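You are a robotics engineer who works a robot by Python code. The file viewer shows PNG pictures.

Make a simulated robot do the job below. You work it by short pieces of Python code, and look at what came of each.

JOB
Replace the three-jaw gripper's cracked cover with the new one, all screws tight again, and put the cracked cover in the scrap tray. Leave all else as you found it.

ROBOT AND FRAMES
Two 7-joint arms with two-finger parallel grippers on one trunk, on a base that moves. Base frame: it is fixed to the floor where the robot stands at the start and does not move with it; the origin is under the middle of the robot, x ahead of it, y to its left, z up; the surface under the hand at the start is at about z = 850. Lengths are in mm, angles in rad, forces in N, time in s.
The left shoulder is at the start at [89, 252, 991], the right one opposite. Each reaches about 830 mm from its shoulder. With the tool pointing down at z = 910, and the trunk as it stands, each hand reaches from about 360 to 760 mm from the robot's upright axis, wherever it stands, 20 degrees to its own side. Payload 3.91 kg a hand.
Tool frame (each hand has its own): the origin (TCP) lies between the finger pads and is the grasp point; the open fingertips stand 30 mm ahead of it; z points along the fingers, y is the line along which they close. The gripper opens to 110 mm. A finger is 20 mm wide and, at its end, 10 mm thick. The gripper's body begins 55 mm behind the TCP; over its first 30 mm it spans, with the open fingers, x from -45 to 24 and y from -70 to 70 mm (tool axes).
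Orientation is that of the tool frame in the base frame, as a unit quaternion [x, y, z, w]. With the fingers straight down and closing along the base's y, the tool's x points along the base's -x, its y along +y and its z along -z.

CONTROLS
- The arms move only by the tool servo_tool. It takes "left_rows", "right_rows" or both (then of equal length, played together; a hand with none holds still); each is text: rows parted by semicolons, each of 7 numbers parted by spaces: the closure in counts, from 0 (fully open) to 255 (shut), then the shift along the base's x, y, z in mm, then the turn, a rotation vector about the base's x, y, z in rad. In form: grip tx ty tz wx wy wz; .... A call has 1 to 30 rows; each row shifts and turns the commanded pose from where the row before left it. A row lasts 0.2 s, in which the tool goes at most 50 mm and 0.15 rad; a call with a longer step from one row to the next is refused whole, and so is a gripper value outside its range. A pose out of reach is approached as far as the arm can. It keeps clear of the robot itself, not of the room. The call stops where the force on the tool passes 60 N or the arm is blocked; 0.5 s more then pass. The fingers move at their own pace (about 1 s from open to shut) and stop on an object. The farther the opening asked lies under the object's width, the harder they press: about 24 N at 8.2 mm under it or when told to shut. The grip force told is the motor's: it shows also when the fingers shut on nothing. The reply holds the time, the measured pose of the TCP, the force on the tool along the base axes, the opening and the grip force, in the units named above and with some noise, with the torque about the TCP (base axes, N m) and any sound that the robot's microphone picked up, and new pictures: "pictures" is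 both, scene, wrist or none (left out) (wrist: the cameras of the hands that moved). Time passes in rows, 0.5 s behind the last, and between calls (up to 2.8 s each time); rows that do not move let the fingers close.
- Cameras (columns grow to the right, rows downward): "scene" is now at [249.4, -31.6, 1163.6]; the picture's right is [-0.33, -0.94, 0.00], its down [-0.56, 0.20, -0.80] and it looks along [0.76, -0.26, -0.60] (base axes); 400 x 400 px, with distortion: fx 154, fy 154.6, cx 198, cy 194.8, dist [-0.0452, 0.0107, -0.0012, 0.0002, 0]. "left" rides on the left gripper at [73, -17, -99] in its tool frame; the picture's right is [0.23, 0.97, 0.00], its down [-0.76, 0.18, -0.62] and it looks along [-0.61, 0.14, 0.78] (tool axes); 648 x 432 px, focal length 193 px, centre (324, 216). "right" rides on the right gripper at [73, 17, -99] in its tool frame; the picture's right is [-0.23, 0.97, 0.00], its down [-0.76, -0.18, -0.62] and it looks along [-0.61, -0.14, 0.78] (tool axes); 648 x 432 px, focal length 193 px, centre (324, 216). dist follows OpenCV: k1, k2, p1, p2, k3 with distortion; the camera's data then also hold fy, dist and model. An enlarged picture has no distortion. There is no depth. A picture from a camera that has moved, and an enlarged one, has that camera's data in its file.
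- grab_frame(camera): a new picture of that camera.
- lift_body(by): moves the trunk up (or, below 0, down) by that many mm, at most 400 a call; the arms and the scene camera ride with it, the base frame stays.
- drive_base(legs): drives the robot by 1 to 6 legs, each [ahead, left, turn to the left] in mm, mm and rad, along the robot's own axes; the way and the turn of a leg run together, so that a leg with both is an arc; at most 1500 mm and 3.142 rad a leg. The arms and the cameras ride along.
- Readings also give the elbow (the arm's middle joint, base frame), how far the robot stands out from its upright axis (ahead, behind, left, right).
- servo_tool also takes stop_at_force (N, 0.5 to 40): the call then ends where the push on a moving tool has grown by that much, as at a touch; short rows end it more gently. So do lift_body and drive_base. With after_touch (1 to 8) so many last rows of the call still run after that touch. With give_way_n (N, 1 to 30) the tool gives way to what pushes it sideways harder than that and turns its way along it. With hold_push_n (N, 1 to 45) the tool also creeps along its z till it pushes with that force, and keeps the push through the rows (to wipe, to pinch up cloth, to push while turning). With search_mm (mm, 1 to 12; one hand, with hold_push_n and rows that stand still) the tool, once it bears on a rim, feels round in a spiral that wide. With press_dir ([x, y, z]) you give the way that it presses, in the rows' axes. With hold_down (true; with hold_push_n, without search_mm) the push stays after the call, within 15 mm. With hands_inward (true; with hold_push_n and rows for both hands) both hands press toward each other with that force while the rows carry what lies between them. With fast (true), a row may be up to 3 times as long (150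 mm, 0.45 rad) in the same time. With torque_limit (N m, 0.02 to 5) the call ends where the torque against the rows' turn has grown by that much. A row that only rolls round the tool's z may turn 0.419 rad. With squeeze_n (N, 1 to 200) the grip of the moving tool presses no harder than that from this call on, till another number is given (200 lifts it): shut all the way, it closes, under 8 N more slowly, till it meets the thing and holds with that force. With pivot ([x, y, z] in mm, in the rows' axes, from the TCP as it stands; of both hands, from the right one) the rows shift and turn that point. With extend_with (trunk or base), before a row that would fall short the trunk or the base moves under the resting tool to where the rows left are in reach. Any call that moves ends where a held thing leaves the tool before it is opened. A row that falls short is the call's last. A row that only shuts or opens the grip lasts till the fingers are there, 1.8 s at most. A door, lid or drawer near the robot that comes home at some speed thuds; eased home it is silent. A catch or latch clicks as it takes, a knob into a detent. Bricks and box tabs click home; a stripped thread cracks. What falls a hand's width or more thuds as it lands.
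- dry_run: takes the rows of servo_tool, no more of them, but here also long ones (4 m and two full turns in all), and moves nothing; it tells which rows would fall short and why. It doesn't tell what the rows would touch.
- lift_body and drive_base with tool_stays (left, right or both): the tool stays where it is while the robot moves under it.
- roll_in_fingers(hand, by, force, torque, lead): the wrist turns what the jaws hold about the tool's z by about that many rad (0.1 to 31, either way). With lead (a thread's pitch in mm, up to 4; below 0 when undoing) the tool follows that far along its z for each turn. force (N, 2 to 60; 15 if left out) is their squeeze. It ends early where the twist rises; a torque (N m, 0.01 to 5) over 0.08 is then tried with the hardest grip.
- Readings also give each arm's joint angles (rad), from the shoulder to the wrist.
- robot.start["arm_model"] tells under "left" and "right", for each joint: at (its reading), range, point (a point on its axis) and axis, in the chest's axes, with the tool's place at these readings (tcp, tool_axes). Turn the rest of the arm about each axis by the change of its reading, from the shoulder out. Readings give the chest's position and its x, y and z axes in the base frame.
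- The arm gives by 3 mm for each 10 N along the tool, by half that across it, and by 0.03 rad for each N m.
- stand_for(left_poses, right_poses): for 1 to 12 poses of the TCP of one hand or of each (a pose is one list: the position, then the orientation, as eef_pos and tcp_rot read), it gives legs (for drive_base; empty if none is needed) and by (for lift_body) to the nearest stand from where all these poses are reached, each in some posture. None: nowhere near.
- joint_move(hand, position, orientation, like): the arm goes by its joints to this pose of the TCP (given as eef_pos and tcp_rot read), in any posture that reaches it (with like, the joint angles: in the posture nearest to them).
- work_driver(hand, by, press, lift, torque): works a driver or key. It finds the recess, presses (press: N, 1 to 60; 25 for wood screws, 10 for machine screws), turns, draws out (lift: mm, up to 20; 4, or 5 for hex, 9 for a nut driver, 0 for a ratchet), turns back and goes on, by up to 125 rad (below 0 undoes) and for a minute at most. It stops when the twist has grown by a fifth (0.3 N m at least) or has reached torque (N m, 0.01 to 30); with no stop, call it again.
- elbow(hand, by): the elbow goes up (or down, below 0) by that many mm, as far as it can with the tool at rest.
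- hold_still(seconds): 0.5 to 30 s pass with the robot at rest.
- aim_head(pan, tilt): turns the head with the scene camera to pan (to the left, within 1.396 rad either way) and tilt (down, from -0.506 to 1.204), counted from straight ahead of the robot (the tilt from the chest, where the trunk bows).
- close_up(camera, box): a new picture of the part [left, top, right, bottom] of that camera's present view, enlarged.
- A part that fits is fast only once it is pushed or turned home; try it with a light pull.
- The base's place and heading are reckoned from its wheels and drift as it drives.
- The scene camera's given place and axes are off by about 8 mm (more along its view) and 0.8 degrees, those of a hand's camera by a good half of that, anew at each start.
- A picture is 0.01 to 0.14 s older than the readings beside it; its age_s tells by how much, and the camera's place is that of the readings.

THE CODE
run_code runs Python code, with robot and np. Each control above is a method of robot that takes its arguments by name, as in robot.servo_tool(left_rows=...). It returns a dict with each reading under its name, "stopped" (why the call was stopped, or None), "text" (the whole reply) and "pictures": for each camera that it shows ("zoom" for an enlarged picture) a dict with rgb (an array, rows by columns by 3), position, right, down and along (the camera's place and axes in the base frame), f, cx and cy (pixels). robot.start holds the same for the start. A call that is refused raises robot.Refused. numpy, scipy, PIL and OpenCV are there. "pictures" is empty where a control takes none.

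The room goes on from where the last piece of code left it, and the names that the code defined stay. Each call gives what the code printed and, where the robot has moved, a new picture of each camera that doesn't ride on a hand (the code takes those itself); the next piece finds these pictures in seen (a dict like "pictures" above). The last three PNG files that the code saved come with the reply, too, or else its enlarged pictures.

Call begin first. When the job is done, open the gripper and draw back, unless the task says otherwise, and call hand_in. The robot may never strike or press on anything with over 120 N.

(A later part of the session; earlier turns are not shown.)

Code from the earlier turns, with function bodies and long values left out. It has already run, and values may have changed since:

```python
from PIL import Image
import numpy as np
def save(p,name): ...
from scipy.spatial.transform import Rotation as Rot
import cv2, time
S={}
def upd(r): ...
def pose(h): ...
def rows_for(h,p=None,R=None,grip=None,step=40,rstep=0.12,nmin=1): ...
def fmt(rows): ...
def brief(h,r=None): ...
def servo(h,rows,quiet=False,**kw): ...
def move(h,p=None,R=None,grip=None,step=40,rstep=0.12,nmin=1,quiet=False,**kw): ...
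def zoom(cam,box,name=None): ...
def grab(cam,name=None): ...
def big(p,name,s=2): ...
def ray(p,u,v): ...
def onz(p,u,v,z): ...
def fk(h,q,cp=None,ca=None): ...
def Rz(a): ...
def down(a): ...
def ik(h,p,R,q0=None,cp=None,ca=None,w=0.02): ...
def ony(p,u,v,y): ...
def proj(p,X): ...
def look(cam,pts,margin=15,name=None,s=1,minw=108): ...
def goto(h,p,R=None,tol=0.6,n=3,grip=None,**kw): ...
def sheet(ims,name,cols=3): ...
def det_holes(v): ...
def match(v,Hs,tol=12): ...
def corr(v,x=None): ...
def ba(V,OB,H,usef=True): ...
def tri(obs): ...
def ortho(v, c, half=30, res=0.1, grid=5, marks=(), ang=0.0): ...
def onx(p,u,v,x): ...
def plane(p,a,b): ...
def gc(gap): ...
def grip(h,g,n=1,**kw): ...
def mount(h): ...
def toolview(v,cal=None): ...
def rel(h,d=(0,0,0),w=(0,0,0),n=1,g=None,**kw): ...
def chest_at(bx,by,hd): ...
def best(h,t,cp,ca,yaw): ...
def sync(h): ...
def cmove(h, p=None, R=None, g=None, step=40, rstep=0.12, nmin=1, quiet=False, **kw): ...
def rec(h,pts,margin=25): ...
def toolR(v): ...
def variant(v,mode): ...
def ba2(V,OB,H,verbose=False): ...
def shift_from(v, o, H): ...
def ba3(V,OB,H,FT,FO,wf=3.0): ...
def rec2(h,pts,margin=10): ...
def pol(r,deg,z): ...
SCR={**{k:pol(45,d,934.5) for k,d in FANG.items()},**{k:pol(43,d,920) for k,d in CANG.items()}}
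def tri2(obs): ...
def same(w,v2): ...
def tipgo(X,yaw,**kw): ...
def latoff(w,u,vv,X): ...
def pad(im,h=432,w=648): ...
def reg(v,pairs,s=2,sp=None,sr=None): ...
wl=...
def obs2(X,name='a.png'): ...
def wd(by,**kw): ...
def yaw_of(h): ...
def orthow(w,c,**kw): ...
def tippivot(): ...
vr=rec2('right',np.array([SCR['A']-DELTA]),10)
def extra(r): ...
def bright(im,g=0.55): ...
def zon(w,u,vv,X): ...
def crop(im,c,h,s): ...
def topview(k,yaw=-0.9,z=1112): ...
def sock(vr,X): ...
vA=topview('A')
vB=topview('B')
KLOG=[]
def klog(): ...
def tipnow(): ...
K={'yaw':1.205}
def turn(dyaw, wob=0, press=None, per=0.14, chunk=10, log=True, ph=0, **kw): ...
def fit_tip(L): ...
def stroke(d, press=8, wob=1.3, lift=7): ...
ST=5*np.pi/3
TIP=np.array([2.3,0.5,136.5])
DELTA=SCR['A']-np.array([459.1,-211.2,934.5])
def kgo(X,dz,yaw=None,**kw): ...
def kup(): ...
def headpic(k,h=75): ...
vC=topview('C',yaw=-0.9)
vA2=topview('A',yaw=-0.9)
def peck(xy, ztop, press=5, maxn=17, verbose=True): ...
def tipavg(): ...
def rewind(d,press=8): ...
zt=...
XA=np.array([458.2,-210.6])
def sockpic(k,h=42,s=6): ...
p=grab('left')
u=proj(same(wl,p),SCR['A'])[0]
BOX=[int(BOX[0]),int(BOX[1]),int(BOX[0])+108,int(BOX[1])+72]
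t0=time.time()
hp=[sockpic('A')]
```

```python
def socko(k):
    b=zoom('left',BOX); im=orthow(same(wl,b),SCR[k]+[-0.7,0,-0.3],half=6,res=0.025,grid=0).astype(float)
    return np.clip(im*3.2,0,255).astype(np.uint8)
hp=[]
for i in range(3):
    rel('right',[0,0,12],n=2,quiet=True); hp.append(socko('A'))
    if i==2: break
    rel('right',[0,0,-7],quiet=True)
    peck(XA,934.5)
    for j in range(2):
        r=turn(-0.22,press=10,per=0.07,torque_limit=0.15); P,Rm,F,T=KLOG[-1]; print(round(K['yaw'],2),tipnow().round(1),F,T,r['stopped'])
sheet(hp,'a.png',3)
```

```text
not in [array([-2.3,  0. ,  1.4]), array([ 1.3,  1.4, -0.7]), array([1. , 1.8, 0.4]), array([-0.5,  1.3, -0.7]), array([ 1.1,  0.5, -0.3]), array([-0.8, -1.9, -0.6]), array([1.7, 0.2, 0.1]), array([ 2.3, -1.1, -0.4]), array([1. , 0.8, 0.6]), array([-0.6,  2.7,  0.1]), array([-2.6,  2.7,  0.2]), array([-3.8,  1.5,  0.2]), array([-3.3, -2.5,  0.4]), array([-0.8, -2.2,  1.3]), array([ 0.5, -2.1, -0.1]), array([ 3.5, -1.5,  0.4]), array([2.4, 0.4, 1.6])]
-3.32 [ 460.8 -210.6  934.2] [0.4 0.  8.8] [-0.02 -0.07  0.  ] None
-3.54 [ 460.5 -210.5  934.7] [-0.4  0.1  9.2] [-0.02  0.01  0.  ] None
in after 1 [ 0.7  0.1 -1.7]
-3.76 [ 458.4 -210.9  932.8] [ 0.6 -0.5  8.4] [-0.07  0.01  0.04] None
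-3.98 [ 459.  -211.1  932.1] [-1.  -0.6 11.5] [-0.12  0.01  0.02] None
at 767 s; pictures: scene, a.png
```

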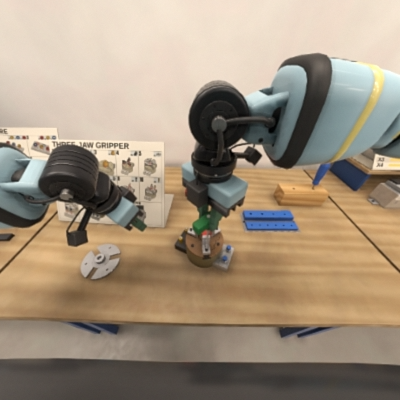

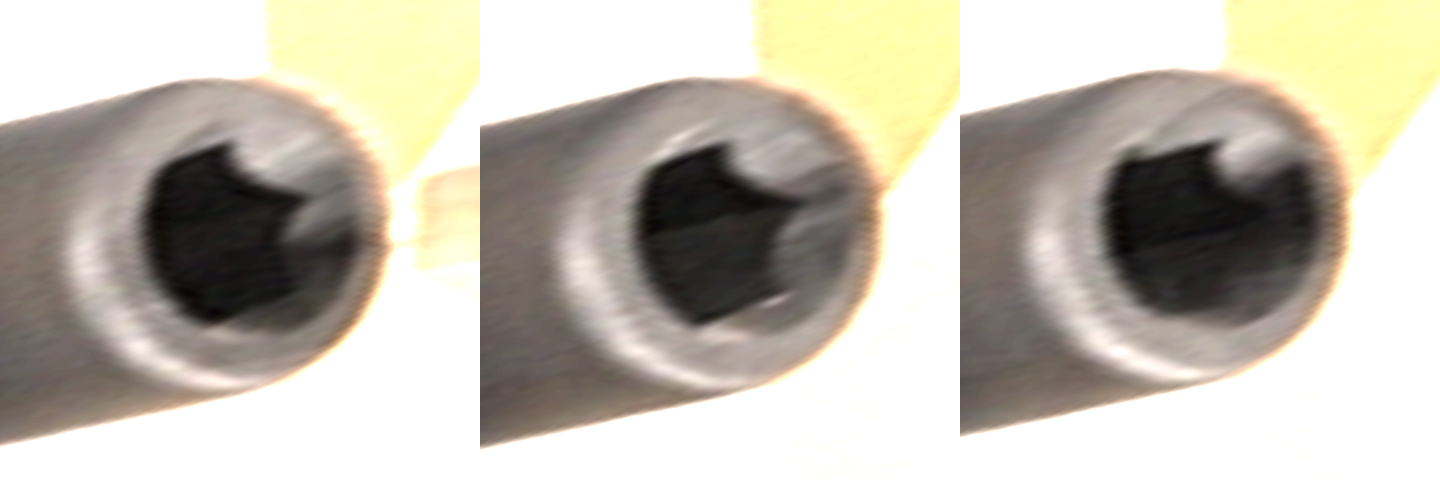

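```python
def seat(xy,ztop,d,press=6):
    # tip 2-4 mm over the head: aim, press, then turn a little with a wobble till it has dropped
    t=tipnow(); e=np.array(xy)-t[:2]
    if np.linalg.norm(e)>0.6: rel('right',[e[0]*0.7,e[1]*0.7,0],quiet=True)
    rel('right',n=5,hold_push_n=press,quiet=True)
    return tipnow()[2]-ztop
t0=time.time(); hp=[]
XA=np.array([458.3,-210.8])
rel('right',[0,0,-7],quiet=True)
turn(ST+0.15,chunk=30,log=False,per=0.148)
for s in range(2):
    if s: rewind(ST+0.15,10)
    print('seat',seat(XA,934.5,-1))
    for i in range(6):
        r=turn(-(ST+0.15)/6,press=10,per=0.12,torque_limit=0.2,wob=1.5 if tipnow()[2]>933.3 else 0); P,Rm,F,T=KLOG[-1]
        print(round(K['yaw'],2),tipavg().round(1),F,T,r['stopped'])
        if r['stopped']: break
    hp.append(headpic('A',90))
    if r['stopped']: break
sheet(hp,'a.png',2); print(time.time()-t0)
```

```text
seat -2.301419652527102
0.51 [ 458.6 -210.9  931.7] [ 0.1 -0.4  8.3] [-0.06 -0.12  0.07] None
-0.39 [ 458.7 -210.7  931.5] [ 0.8 -0.6 10.2] [-0.03 -0.23  0.05] None
-1.29 [ 458.1 -211.5  932.6] [1.9 0.8 9.6] [ 0.08 -0.26  0.05] None
-2.18 [ 458.8 -211.   931.7] [ 1.7 -0.7 10.2] [-0.11 -0.27  0.04] None
-3.08 [ 458.7 -212.5  932. ] [ 1.7 -2.1 10.1] [-0.18 -0.22  0.03] None
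-3.98 [ 458.8 -211.8  932.1] [ 1.  -0.8  8.7] [-0.13 -0.09  0.02] None
seat -2.594525544161229
0.51 [ 457.9 -211.5  932. ] [-0.7 -0.5  9.5] [-0.14  0.01  0.  ] None
-0.39 [ 457.6 -209.5  932.4] [ 1.2  0.1 11.5] [ 0.   -0.18  0.02] None
-1.29 [ 458.4 -210.4  931.2] [ 1.8 -0.1 11.4] [-0.05 -0.19  0.03] None
-2.18 [ 459.  -210.8  932.9] [ 1.5 -1.1 11.8] [-0.2  -0.28  0.  ] None
-3.08 [ 457.9 -210.2  931.7] [ 1.5 -0.6  8.8] [-0.15 -0.26  0.02] None
-3.98 [ 457.5 -212.1  931.5] [ 1.1 -1.3  8.8] [-0.2  -0.08  0.03] None
216.17894005775452
at 814 s; pictures: scene, a.png
```

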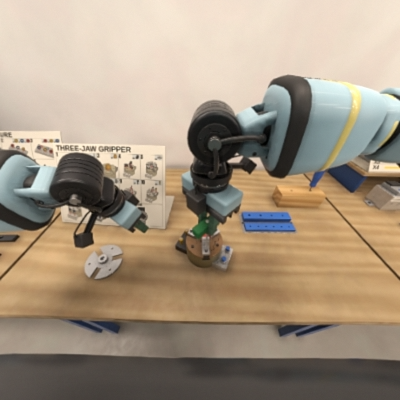

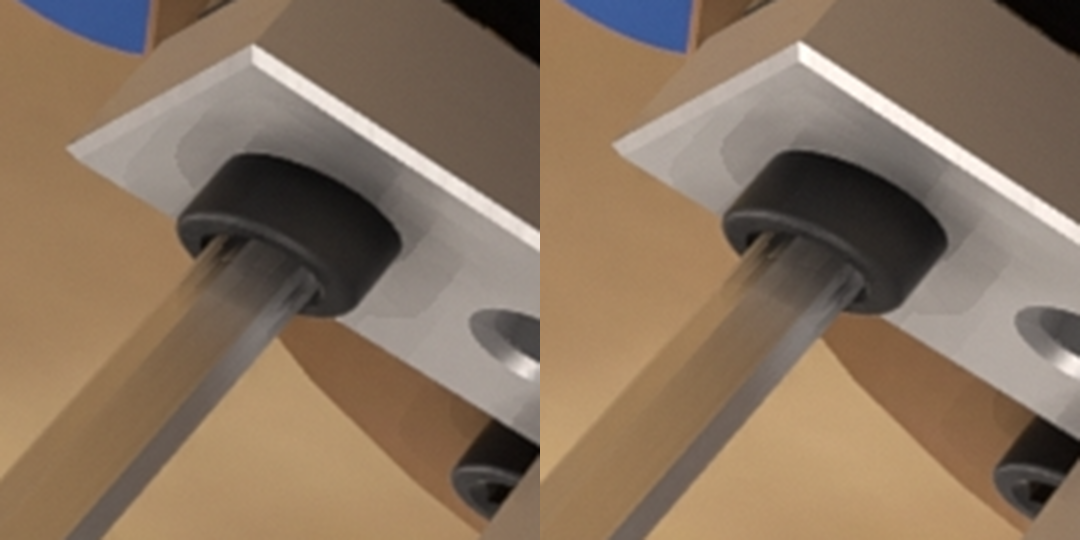

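```python
for j in range(5):
    r=turn(-0.1,press=10,per=0.05,torque_limit=0.15); P,Rm,F,T=KLOG[-1]; print(round(K['yaw'],2),tipnow().round(1),F,T,r['stopped'])
print(r['text'])
rel('right',[0,0,14],n=2,quiet=True); im=socko('A')
sheet([im],'a.png',1)
```

```text
-4.08 [ 457.  -212.2  931.5] [ 0.7 -1.3  9.1] [-0.18 -0.13  0.  ] None
-4.18 [ 457.2 -212.   931.5] [ 1.1 -1.6 10.7] [-0.24 -0.08  0.02] None
-4.28 [ 457.2 -212.1  931.5] [ 0.9 -2.   7.8] [-0.2  -0.08  0.05] None
-4.38 [ 457.9 -210.7  930.9] [ 0.7 -2.1  9.1] [-0.24 -0.05  0.  ] None
-4.48 [ 457.9 -210.5  930.9] [-0.7 -0.2  8.9] [-0.16  0.07 -0.02] None
time_s: 818.8
left_eef_pos: [499.7, -20.8, 1002.2]
left_tcp_rot: [0.29, 0.941, -0.052, 0.165]
left_wrist_force: [0.2, -0.4, -1.0]
left_ft_torque: [-0.01, -0.01, -0.01]
left_finger_gap: 23.7
left_finger_force: 0.1
left_joint angles: [2.005, 0.911, -1.473, 2.21, -1.745, 1.388, -2.41]
left_elbow: [341.3, 305.9, 1155.0]
right_eef_pos: [457.4, -207.4, 1067.4]
right_tcp_rot: [0.781, -0.624, 0.003, 0.001]
right_wrist_force: [-0.7, -0.2, 8.9]
right_ft_torque: [-0.16, 0.07, -0.02]
right_finger_gap: 21.0
right_finger_force: 23.4
right_joint angles: [2.431, 0.283, -1.716, 1.831, -1.189, 1.457, 2.827]
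right_elbow: [403.2, -508.6, 1280.9]
right joints allow a turn about the tool's z of: [0.524, -5.934]
trunk travel left (down, up): [-415.0, 99.0]
robot x, y, heading: [47.6, -183.9, -0.016]
stands out: [486.0, 285.0, 563.0, 374.0]
chest position: [86.9, -186.9, 1162.3]
chest axes: [[0.9049, -0.0158, -0.4254], [0.0175, 0.9998, 0.0], [0.4253, -0.0075, 0.905]]
head pan, tilt: [0.002, 0.7]
at 820 s; pictures: scene, a.png
```

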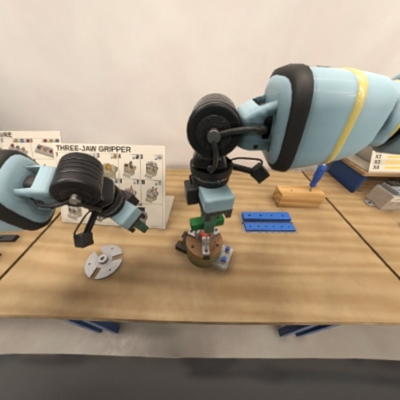

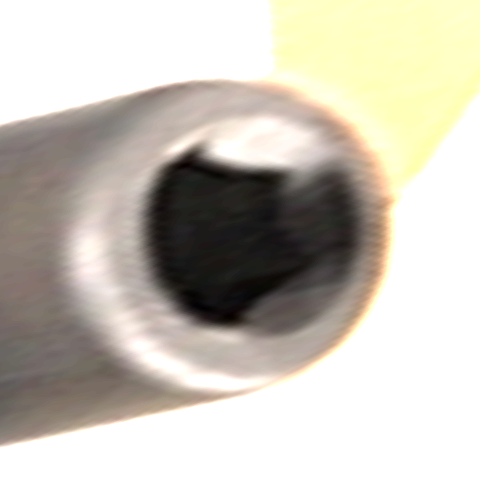

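```python
kup()
cmove('right',None,down(-2.7),quiet=True)
vA3=topview('A',yaw=-0.9); K['yaw']=-0.9
vb0=look('right',np.array([SCR['b']-DELTA]),10); vb0['position']=vA3['position']
def hexang(v,X,show=False):
    im=ortho(v,X,half=7,res=0.025,grid=0).astype(np.float32).mean(2)
    m=(im<0.5*(np.median(im[:30])+np.median(im[250:310,250:310]))).astype(np.uint8)
    n,lab,st,cen=cv2.connectedComponentsWithStats(m); i=1+st[1:,4].argmax()
    cs,_=cv2.findContours((lab==i).astype(np.uint8),cv2.RETR_EXTERNAL,cv2.CHAIN_APPROX_NONE); M=cv2.moments(cv2.convexHull(cs[0])); c=(M['m10']/M['m00'],M['m01']/M['m00'])
    t=np.linspace(0,2*np.pi,180,endpoint=False); z=0
    for r in(2.15,2.25,2.35):
        u=c[0]-r/0.025*np.sin(t); w=c[1]-r/0.025*np.cos(t)
        g=cv2.remap(im,u[None].astype(np.float32),w[None].astype(np.float32),cv2.INTER_LINEAR)[0]; z+=(g*np.exp(6j*t)).mean()
    return round(np.degrees(np.angle(z))/6%60,1),round(abs(z),1)
print('A',hexang(vr,SCR['A']-DELTA),hexang(vA,SCR['A']-DELTA),hexang(vA2,SCR['A']-DELTA+[0,0,2.3]),hexang(vA3,SCR['A']-DELTA),'B',hexang(vB,SCR['B']-DELTA),'C',hexang(vC,SCR['C']-DELTA),'b',hexang(vb0,SCR['b']-DELTA))
sheet([sock(vA3,SCR['A']-DELTA),sock(vb0,SCR['b']-DELTA)],'a.png',2)
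DELTA=np.array([1.0,-4.4,0])
kgo(SCR['b'],60,-1.5); kgo(SCR['b'],3,step=12); upd(robot.hold_still(seconds=0.5))
obs2(SCR['b'],'b.png');
```

```text
A (np.float64(25.3), np.float64(3.0)) (np.float64(27.7), np.float64(8.4)) (np.float64(16.7), np.float64(9.1)) (np.float64(14.0), np.float64(9.9)) B (np.float64(40.3), np.float64(5.8)) C (np.float64(16.4), np.float64(5.9)) b (np.float64(30.4), np.float64(11.7))
right pos [ 479.9 -174.  1117.2] q [0.6811 0.7321 0.     0.004 ] F [0.0, -0.1, -0.4] T [0.0, -0.01, 0.01] gap 21.0 gf 24.1 t 829.8 
right pos [ 479.7 -173.6 1061.4] q [ 0.6817  0.7316 -0.003   0.    ] F [0.7, 0.3, -1.3] T [0.0, 0.01, -0.03] gap 21.0 gf 24.4 t 831.3
at 832 s; pictures: scene, a.png, b.png
```

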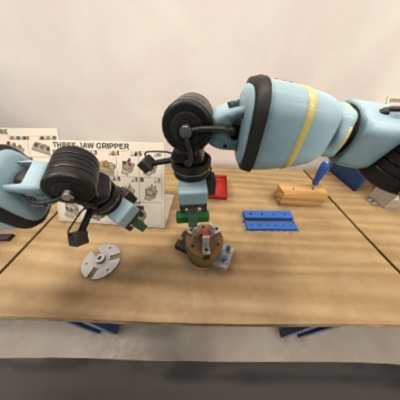

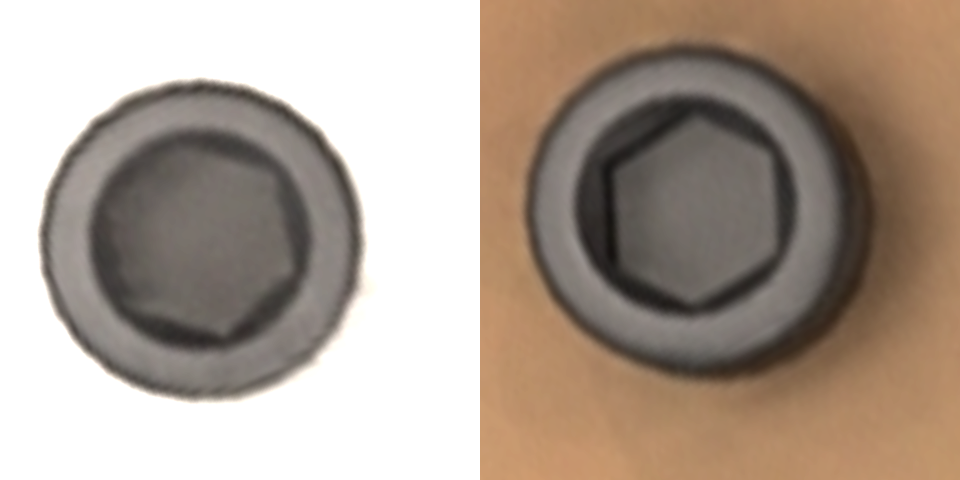

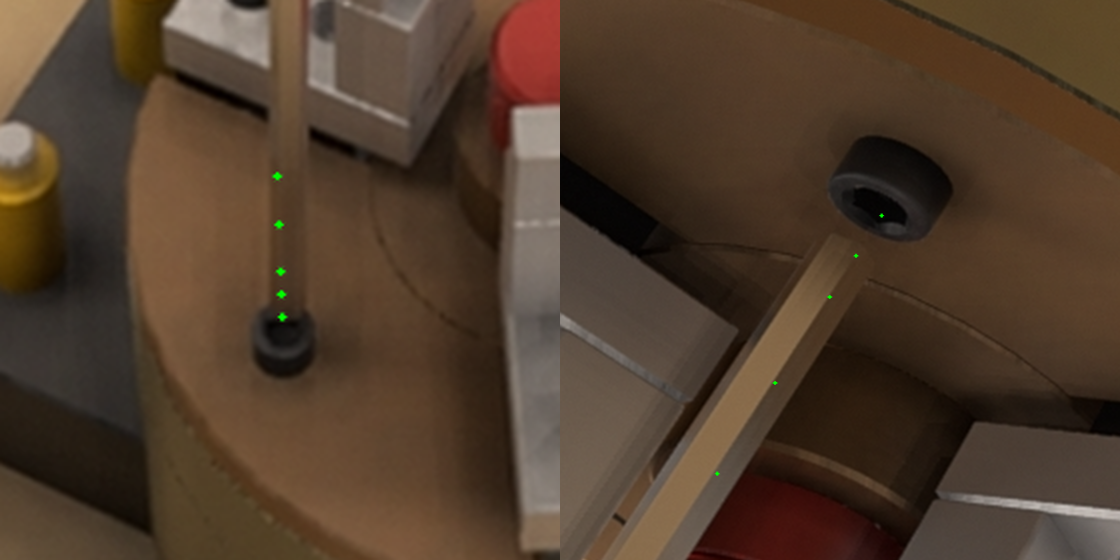

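```python
p=grab('left'); u=proj(same(wl,p),SCR['b'])[0]; BOX=[int(u[0]-54),int(u[1]-36),int(u[0]-54)+108,int(u[1]-36)+72]
def socko(k,g=3.2):
    b=zoom('left',BOX); im=orthow(same(wl,b),SCR[k],half=6,res=0.025,grid=0).astype(float)
    return np.clip(im*g,0,255).astype(np.uint8)
rel('right',[0.4,0.7,3]); hp=[socko('b')]
rel('right',n=7,hold_push_n=8); print(tipnow().round(1))
for j in range(12):
    r=turn(-0.12,press=10,per=0.04,torque_limit=0.15); P,Rm,F,T=KLOG[-1]; print(round(K['yaw'],2),tipnow().round(1),F,T,r['stopped'])
    if r['stopped']: break
obs2(SCR['b'],'b.png');
```

```text
right pos [ 480.4 -173.1 1062.7] q [ 0.6817  0.7316 -0.003   0.    ] F [0.2, 0.5, -0.9] T [0.01, 0.01, 0.01] gap 21.0 gf 24.3 t 832.3 
right pos [ 480.3 -173.5 1052.9] q [ 0.6817  0.7317 -0.002   0.    ] F [-1.6, -0.1, 6.7] T [-0.04, 0.02, 0.0] gap 21.0 gf 23.4 t 833.9 
[ 480.3 -171.6  916.4]
-1.62 [ 480.4 -171.1  916.7] [-0.4 -0.3 10.6] [-0.1   0.01  0.  ] None
-1.74 [ 480.  -171.7  915.5] [ 0.2 -0.8  9.6] [-0.09 -0.12  0.02] None
-1.86 [ 479.9 -171.9  915.5] [ 0.5 -1.9 11.6] [-0.09 -0.13  0.01] None
-1.98 [ 479.8 -171.8  915.5] [ 0.6 -1.8 12. ] [-0.12 -0.08  0.05] None
-2.1 [ 479.9 -171.8  915.5] [ 0.2 -0.5  7.9] [-0.07 -0.03  0.02] None
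-2.22 [ 479.8 -171.7  915.5] [ 0.9 -1.4 10. ] [-0.1  -0.09  0.04] None
-2.34 [ 480.6 -172.4  916.7] [ 1.5 -0.4 12.1] [-0.08 -0.22  0.02] None
-2.46 [ 479.6 -171.7  917.9] [ 1.1 -0.6  7.8] [-0.11 -0.17 -0.03] None
-2.58 [ 480.  -172.4  916.1] [ 0.3 -2.3 10.4] [-0.24 -0.08  0.05] None
-2.7 [ 479.8 -172.5  916.1] [ 1.  -0.7  9.3] [-0.2  -0.07  0.03] None
-2.82 [ 480.6 -171.7  916.4] [ 0.4 -0.9  8.3] [-0.15 -0.08  0.02] None
-2.94 [ 480.4 -172.2  916.8] [ 1.  -1.8  8.7] [-0.23 -0.09  0.01] None
at 846 s; pictures: scene, b.png
```

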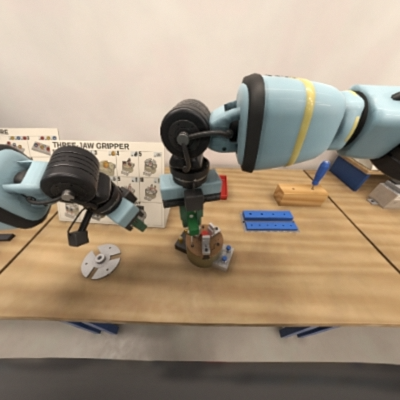

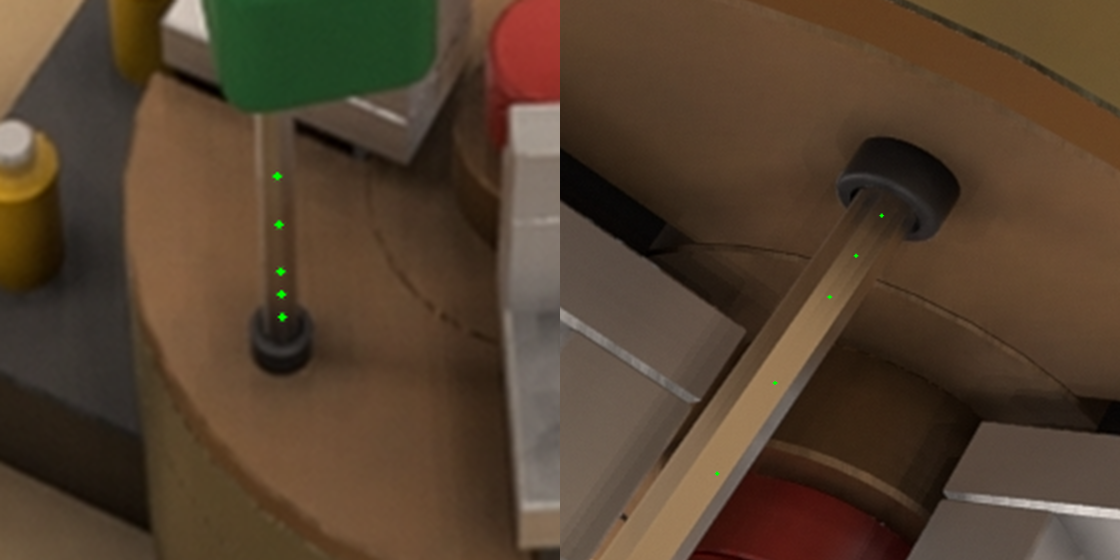

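```python
rel('right',[0,0,15],n=2,quiet=True); hp.append(socko('b'))
kup()
vb1=topview('b',yaw=-0.9); K['yaw']=-0.9
hp.append(sock(vb1,SCR['b']-DELTA))
sheet(hp,'a.png',3)
```

```text
at 853 s; pictures: scene, a.png
```

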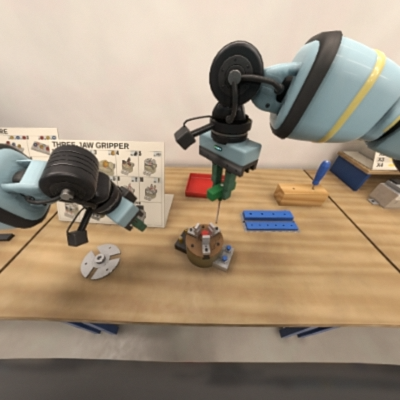

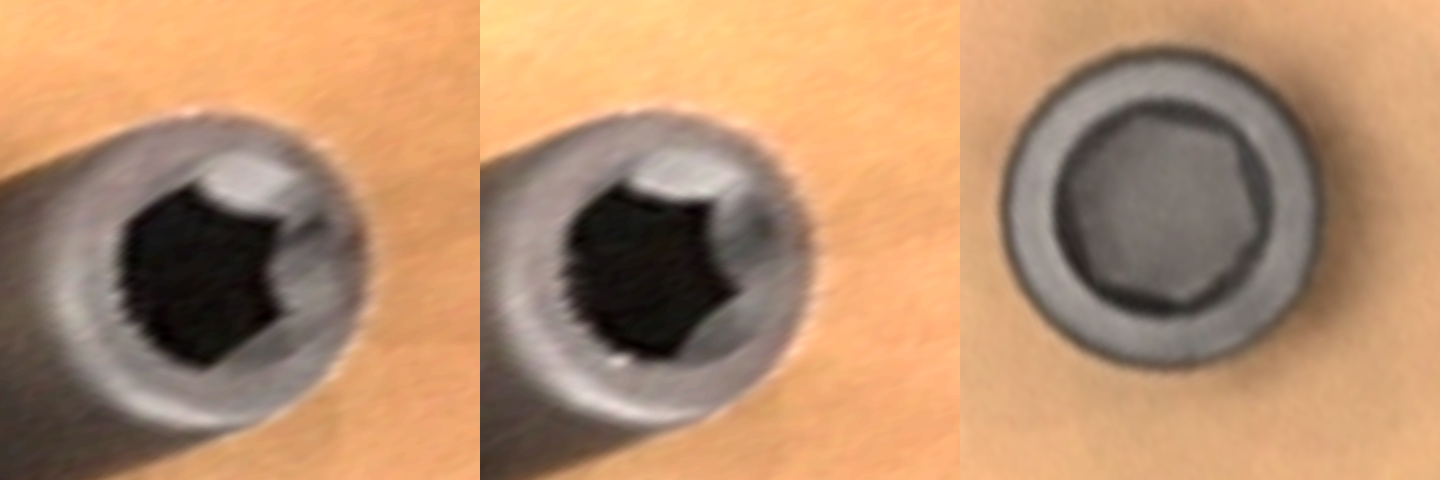

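```python
Xb=np.array([479.9,-171.9])
def insert(xy,ztop,press=6,d=-1,tries=8):
    offs=[(0,0),(0,0),(0.8,0),(-0.4,0.7),(-0.4,-0.7),(1.2,1.0),(-1.4,0),(0.5,-1.4),(0,1.5),(1.5,-0.5),(-1.2,1.2),(-1.2,-1.2)]
    for i in range(tries):
        t=tipnow(); e=np.array(xy)+offs[i]-t[:2]
        if np.linalg.norm(e)>0.7: rel('right',[e[0]*0.7,e[1]*0.7,0],quiet=True)
        rel('right',n=4,hold_push_n=press,quiet=True)
        if S['right_wrist_force'][2]<press*0.4: rel('right',n=4,hold_push_n=press,quiet=True)
        if tipnow()[2]<ztop-1.4: return i+1
        rel('right',[0,0,press*0.3+2.0],quiet=True)
    return 0
t0=time.time()
kgo(np.r_[Xb+DELTA[:2],919.3],60,-0.8); kgo(np.r_[Xb+DELTA[:2],919.3],3,step=15)
hp=[]
for d in(-0.4,-0.4,-0.4,0.4,0.4,0.4):
    n=insert(Xb,919.3); Ts=[]
    for j in range(2):
        r=turn(d/2,press=10,per=0.1,torque_limit=0.15); Ts.append(KLOG[-1][3][2])
    print(n,round(np.degrees(K['yaw']),1),tipnow().round(1),Ts,r['stopped'])
    rel('right',[0,0,13],n=2,quiet=True); hp.append(socko('b')); rel('right',[0,0,-5],quiet=True)
sheet(hp,'a.png',3); print(time.time()-t0)
```

```text
right pos [ 483.8 -175.8 1118.4] q [ 0.392  0.92  -0.001 -0.001] F [-0.3, -0.5, -0.4] T [-0.01, 0.02, 0.02] gap 21.0 gf 23.9 t 853.8 
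right pos [ 483.6 -174.9 1060.4] q [ 0.392  0.92  -0.002 -0.001] F [0.2, -0.3, -0.2] T [0.0, 0.03, 0.05] gap 21.0 gf 23.7 t 855.0 
2 -68.8 [ 479.9 -171.2  916.7] [np.float64(0.04), np.float64(0.03)] None
1 -91.7 [ 480. -172.  917.] [np.float64(0.02), np.float64(-0.01)] None
2 -114.6 [ 480.3 -172.5  916.1] [np.float64(0.06), np.float64(0.03)] None
1 -91.7 [ 480.8 -172.5  917.3] [np.float64(-0.06), np.float64(-0.01)] None
2 -68.8 [ 479.7 -171.8  916.9] [np.float64(-0.01), np.float64(-0.06)] None
1 -45.8 [ 479.5 -171.1  915.2] [np.float64(-0.05), np.float64(-0.04)] None
121.38626313209534
at 889 s; pictures: scene, a.png
```

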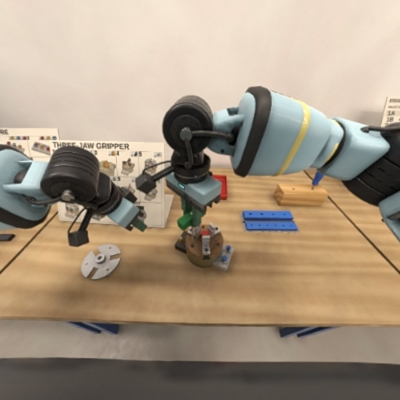

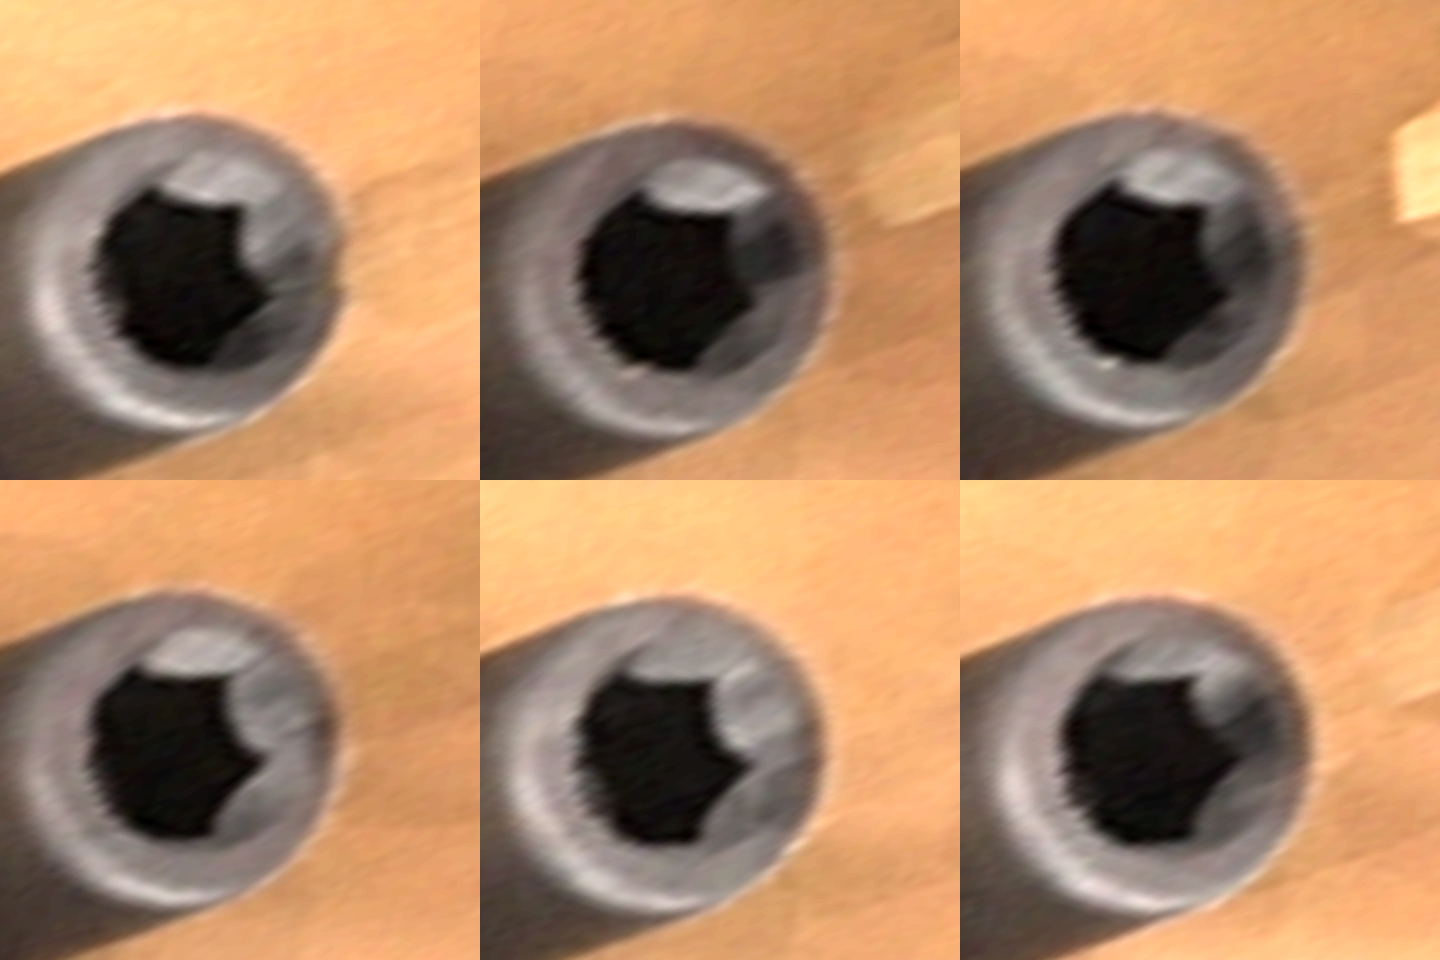

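```python
print(insert(Xb,919.3))
for pr,per in((10,0.148),(20,0.148),(32,0.148)):
    r=turn(-0.9,press=pr,per=per,torque_limit=0.2); P,Rm,F,T=KLOG[-1]; print(pr,round(K['yaw'],2),tipnow().round(1),F,T,r['stopped'])
    if r['stopped']: break
print(r['text'][-300:])
obs2(SCR['b'],'b.png');
```

```text
1
10 -1.7 [ 481.5 -171.7  917.3] [ 0.  -0.4  7.3] [-0.08 -0.1   0.06] None
20 -2.6 [ 479.8 -173.   916.8] [ 0.5 -1.7 18.6] [-0.21 -0.02  0.04] None
32 -3.5 [ 481.  -172.1  916.5] [ 0.2 -2.6 28.7] [-0.3  -0.06  0.09] None
4.887]
trunk travel left (down, up): [-404.0, 110.0]
robot x, y, heading: [47.6, -183.9, -0.016]
stands out: [519.0, 290.0, 563.0, 336.0]
chest position: [88.7, -188.0, 1149.8]
chest axes: [[0.8962, -0.0155, -0.4434], [0.0175, 0.9998, 0.0003], [0.4434, -0.008, 0.8963]]
head pan, tilt: [0.002, 0.702]
at 896 s; pictures: scene, b.png
```

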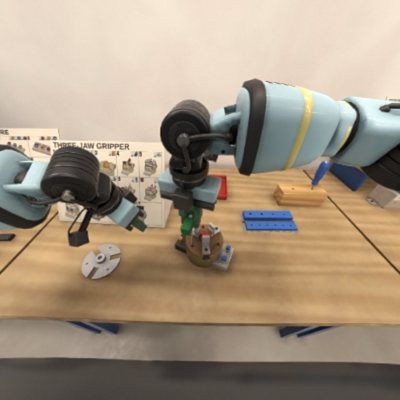

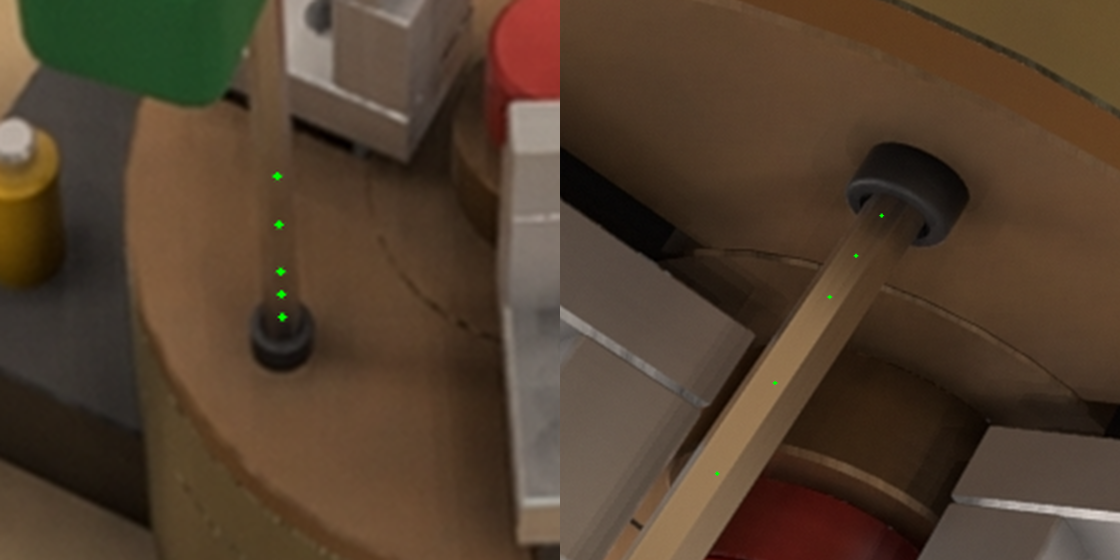

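```python
rel('right',[0,0,10],n=2,quiet=True); kup()
cmove('right',None,down(-2.0),quiet=True)
RPARK=np.array([430,-560,1140.])
cmove('right',[470,-330,1140],down(-1.0),quiet=True); cmove('right',RPARK,down(-0.6)); K['yaw']=-0.6
def sample(g,uv):
    return cv2.remap(g,(uv[...,0]-0.5).astype(np.float32),(uv[...,1]-0.5).astype(np.float32),cv2.INTER_LINEAR,borderMode=cv2.BORDER_REPLICATE)
def fit_shape(tv,P3,N2,rng=3.0,step=0.1,d=0.25,chan=None,clip=0.35,absval=False):
    im=tv['rgb'].astype(np.float32); g=np.log((im.mean(2) if chan is None else chan(im))+8); g=cv2.GaussianBlur(g,(0,0),0.8)
    N3=np.c_[N2,np.zeros(len(N2))]
    def score(cx,cy,rng,step):
        s=np.arange(-rng,rng+1e-6,step); A,B=np.meshgrid(s+cx,s+cy,indexing='ij'); D=np.c_[A.ravel(),B.ravel(),np.zeros(A.size)]
        o=proj(tv,(D[:,None]+P3+d*N3).reshape(-1,3)).reshape(len(D),-1,2); i=proj(tv,(D[:,None]+P3-d*N3).reshape(-1,3)).reshape(len(D),-1,2)
        e=sample(g,o)-sample(g,i)
        if absval: e=np.abs(e)
        sc=(clip*np.tanh(e/clip)).mean(1); k=sc.argmax(); return D[k,:2],sc[k]
    c,s=score(0,0,rng,max(step,0.2)); c,s=score(c[0],c[1],0.3,0.05)
    return c,round(float(s),3)
def circle(c,r,n=48):
    t=np.linspace(0,2*np.pi,n,endpoint=False); N=np.c_[np.cos(t),np.sin(t)]
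    return np.array(c,float)+np.c_[r*N,np.zeros(n)],N
def cylinder(tv,c,r,h):
    # silhouette of an upright cylinder whose top centre is c; h is signed toward its foot
    P,N=circle(c,r); d=np.array(c[:2])-tv['position'][:2]; d/=np.linalg.norm(d)
    P[(N@d)<0,2]+=h; return P,N
def tshot(h,pt=(0,0,30),w=108):
    u=proj(toolview(dict(cam=h,f=193.13,cx=324.,cy=216.)),np.array(pt,float))[0]; hh=w*2//3
    l=int(np.clip(round(u[0]-w/2),0,648-w)); t=int(np.clip(round(u[1]-hh/2),0,432-hh))
    z=zoom(h,[l,t,l+w,t+hh]); z['cam']=h; tv=toolview(z); tv['raw']=z; return tv
def draw(tv,P3s,s=2,gam=0.75):
    im=cv2.resize(bright(tv['rgb'],gam),None,fx=s,fy=s,interpolation=cv2.INTER_LANCZOS4)
    for P3,col in P3s:
        for q in proj(tv,P3)*s-0.5: cv2.circle(im,(int(q[0]*16),int(q[1]*16)),16,col,-1,cv2.LINE_AA,4)
    return im
def totool(h,X):
    P,Rm=pose(h); return Rm.inv().apply(np.array(X)-P)
def find_head(X,rng=4,h=4.6,zt=None,r=4.1):
    c=totool('left',X)
    if zt is not None: c[2]=zt
    tv=tshot('left',c); P,N=cylinder(tv,c,r,h); d,s=fit_shape(tv,P,N,rng)
    c2=c+[*d,0]; print('head in tool',c2.round(2),'score',s)
    return c2,draw(tv,[(P+[*d,0],(255,0,255)),(circle([0,0,c[2]],0.3,8)[0],(0,255,0))])
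sync('left')
cmove('left',[500,-60,1050],down(0.06),g=gc(16))
Xa=SCR['a']-DELTA; Xa[2]=919.3
cmove('left',Xa+[0,0,110],down(0.06)); cmove('left',Xa+[0,0,75],down(0.06)); upd(robot.hold_still(seconds=0.5))
c,im=find_head(Xa); Image.fromarray(im).save('a.png')
```

```text
right pos [ 429.7 -562.  1137.5] q [0.293  0.9561 0.     0.003 ] F [0.8, 0.1, -0.8] T [-0.01, -0.01, 0.03] gap 21.2 gf 24.1 t 905.3 
left pos [ 499.3  -59.1 1049.4] q [-0.03    0.9995  0.001   0.002 ] F [0.3, -0.6, -0.7] T [0.01, -0.02, 0.01] gap 15.7 gf 0.0 t 907.3 
left pos [ 548.9 -203.1 1029. ] q [-0.03    0.9995  0.001   0.001 ] F [0.0, -1.0, 0.2] T [-0.03, -0.03, -0.01] gap 15.7 gf 0.1 t 908.6 
left pos [ 547.8 -202.4  995.2] q [-0.03    0.9995  0.001   0.002 ] F [-0.3, -0.1, -0.1] T [0.03, 0.03, -0.03] gap 15.7 gf 0.0 t 909.2 
head in tool [ 0.7  -2.47 76.  ] score 0.227
at 910 s; pictures: scene, a.png
```

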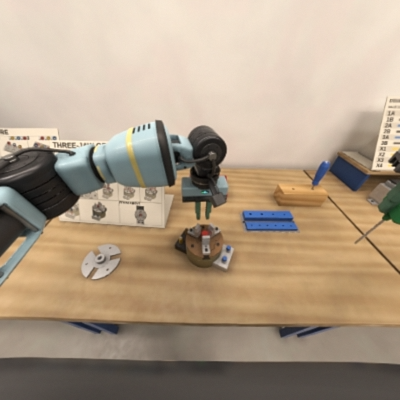

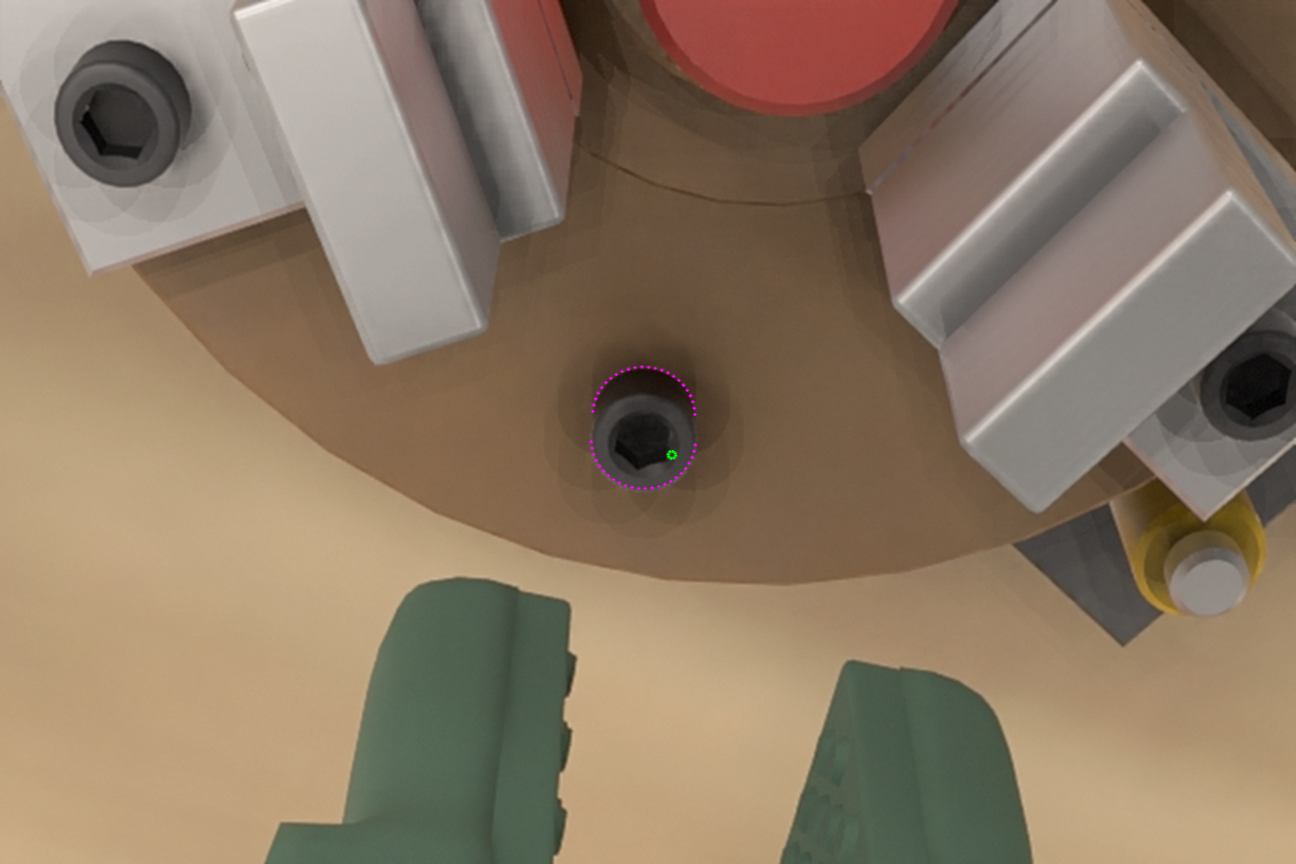

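```python
def trel(h,d,**kw):
    # shift along the tool's axes (x,y) and straight down by d[2]
    Rm=pose(h)[1]; v=Rm.apply([d[0],d[1],0]); v[2]=-d[2]
    n=kw.pop('n',max(1,int(np.ceil(np.linalg.norm(v)/15))))
    return rel(h,v,n=n,**kw)
def touch(h,dist,f=3,step=1.0,**kw):
    n=int(np.ceil(dist/step)); r=rel(h,[0,0,-dist],n=n,stop_at_force=f,**kw); return r
Xa=pose('left')[0]+pose('left')[1].apply(c)
trel('left',[c[0],c[1],38],stop_at_force=5)
c,im=find_head(Xa); 
trel('left',[c[0],c[1],0])
r=touch('left',16)
upd(robot.hold_still(seconds=0.5)); brief('left')
c,im2=find_head(Xa,zt=30-4.6)
Image.fromarray(im2).save('a.png')
```

```text
left pos [ 546.9 -206.   957.4] q [-0.03    0.9995  0.      0.001 ] F [-0.2, 0.2, 0.4] T [0.02, 0.0, 0.02] gap 15.7 gf 0.1 t 911.7 
head in tool [-0.34  2.17 38.1 ] score 0.238
left pos [ 547.3 -204.4  956.2] q [-0.03    0.9995  0.      0.001 ] F [0.2, -1.0, 0.3] T [0.0, -0.02, 0.02] gap 15.7 gf 0.0 t 912.2 
left pos [ 545.3 -204.8  948.3] q [-0.03    0.9995  0.      0.001 ] F [-0.8, 0.3, 0.6] T [-0.02, -0.01, -0.02] gap 15.7 gf 0.1 t 915.1 STOP:stopped in row 12 (left hand): the force on the tool changed by as much as was asked; the commanded pose now lies on the row's line, as far along as the tool got
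left pos [ 547.1 -204.6  948.6] q [-0.03    0.9995  0.      0.001 ] F [-0.2, -0.7, -0.1] T [0.01, -0.02, 0.02] gap 15.7 gf 0.1 t 915.8 
head in tool [ 1.57 -0.22 25.4 ] score 0.159
at 916 s; pictures: scene, a.png
```

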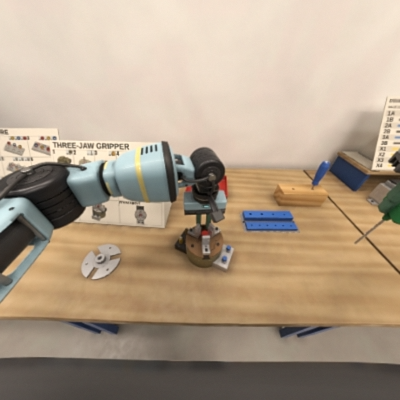

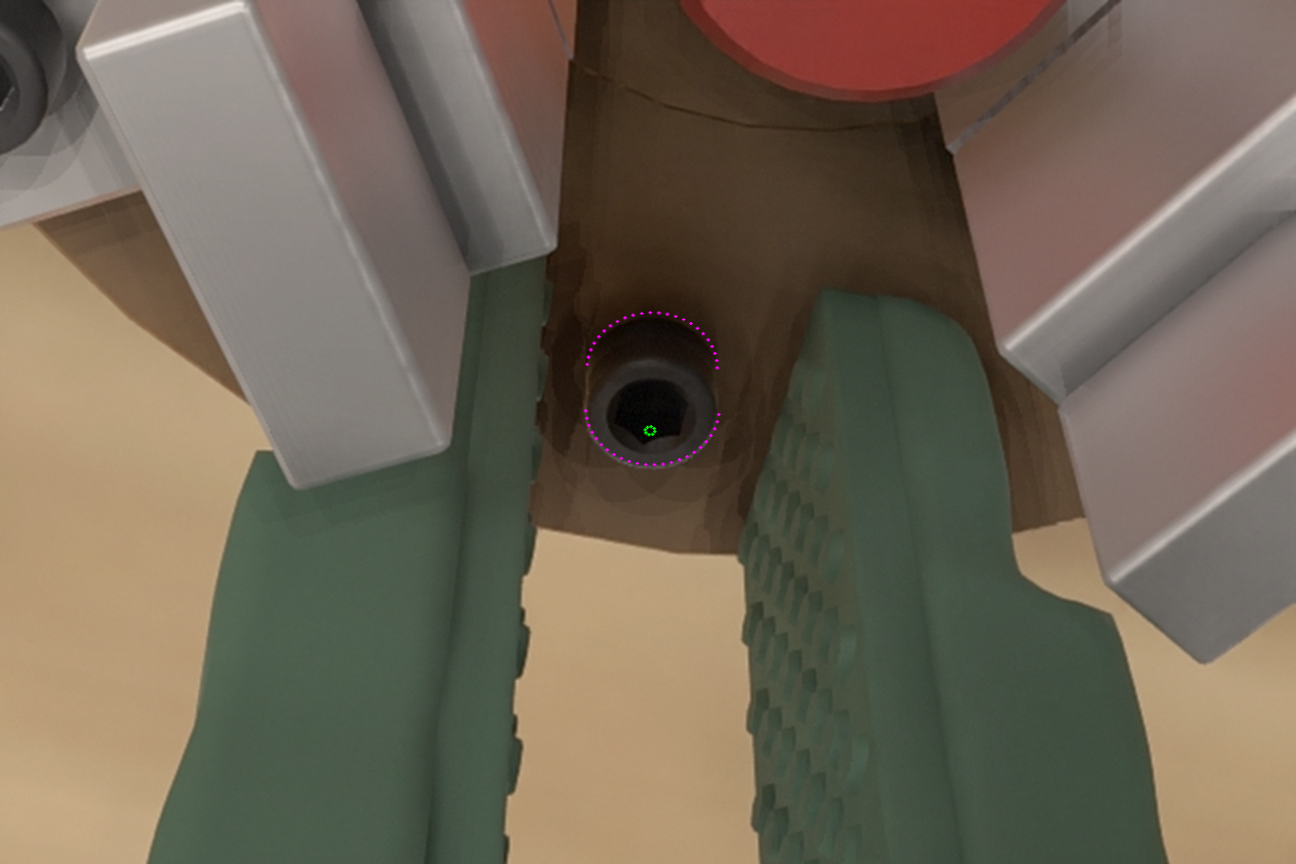

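```python
r=rel('left',n=6,hold_push_n=3)
c,im2=find_head(Xa,zt=30-4.6)
r=rel('left',n=4,hold_push_n=6)
c,im2=find_head(Xa,zt=30-4.6)
Image.fromarray(im2).save('a.png')
```

```text
left pos [ 547.  -204.7  948.5] q [-0.03    0.9995  0.      0.001 ] F [-0.1, 0.7, 2.6] T [-0.01, 0.05, 0.0] gap 15.6 gf 0.1 t 917.6 
head in tool [ 1.52 -0.17 25.4 ] score 0.15
left pos [ 547.  -204.7  948.5] q [-0.03    0.9995  0.      0.001 ] F [0.4, 1.0, 5.9] T [0.02, 0.04, -0.03] gap 15.6 gf 0.1 t 918.6 
head in tool [ 1.52 -0.12 25.4 ] score 0.157
at 919 s; pictures: scene, a.png
```

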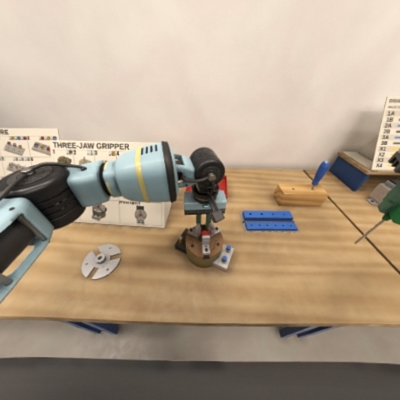

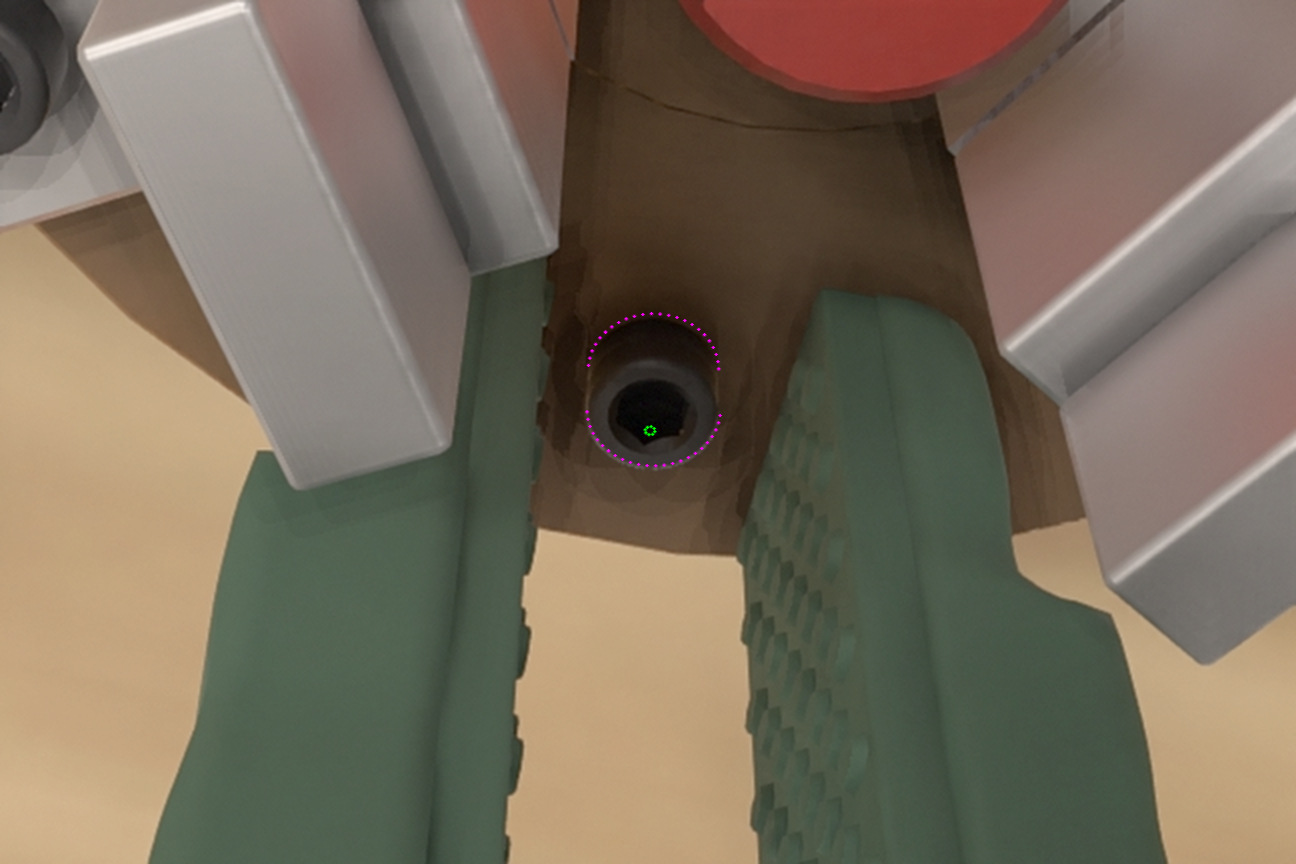

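```python
rel('left',[0,0,1.8])
look('scene',np.array([Xa]),margin=8,name='a.png',s=2)
Rr=down(1.2)*Rot.from_rotvec([0,-0.5,0])
sync('right')
print(robot.dry_run(right_rows=fmt(rows_for('right',[620,-400,1090],Rr)))['text'])
print(Rr.apply(TIP)+[620,-400,1090])
```

```text
left pos [ 547.2 -204.7  948.6] q [-0.03    0.9995  0.      0.001 ] F [-1.5, 0.0, 2.5] T [0.0, 0.09, -0.03] gap 15.6 gf 0.0 t 919.3 
right hand would fall short: row 13, 14, 15, 16 (row 13: joint 7 at its end (1 is at the shoulder); short by 16.0 mm and 0.122 rad; another posture of the arm reaches the last pose; with extend_with the robot looks for a place from which the rows are in reach)
[ 642.51584927 -340.70596998  969.10730156]
at 919 s; pictures: scene, a.png
```

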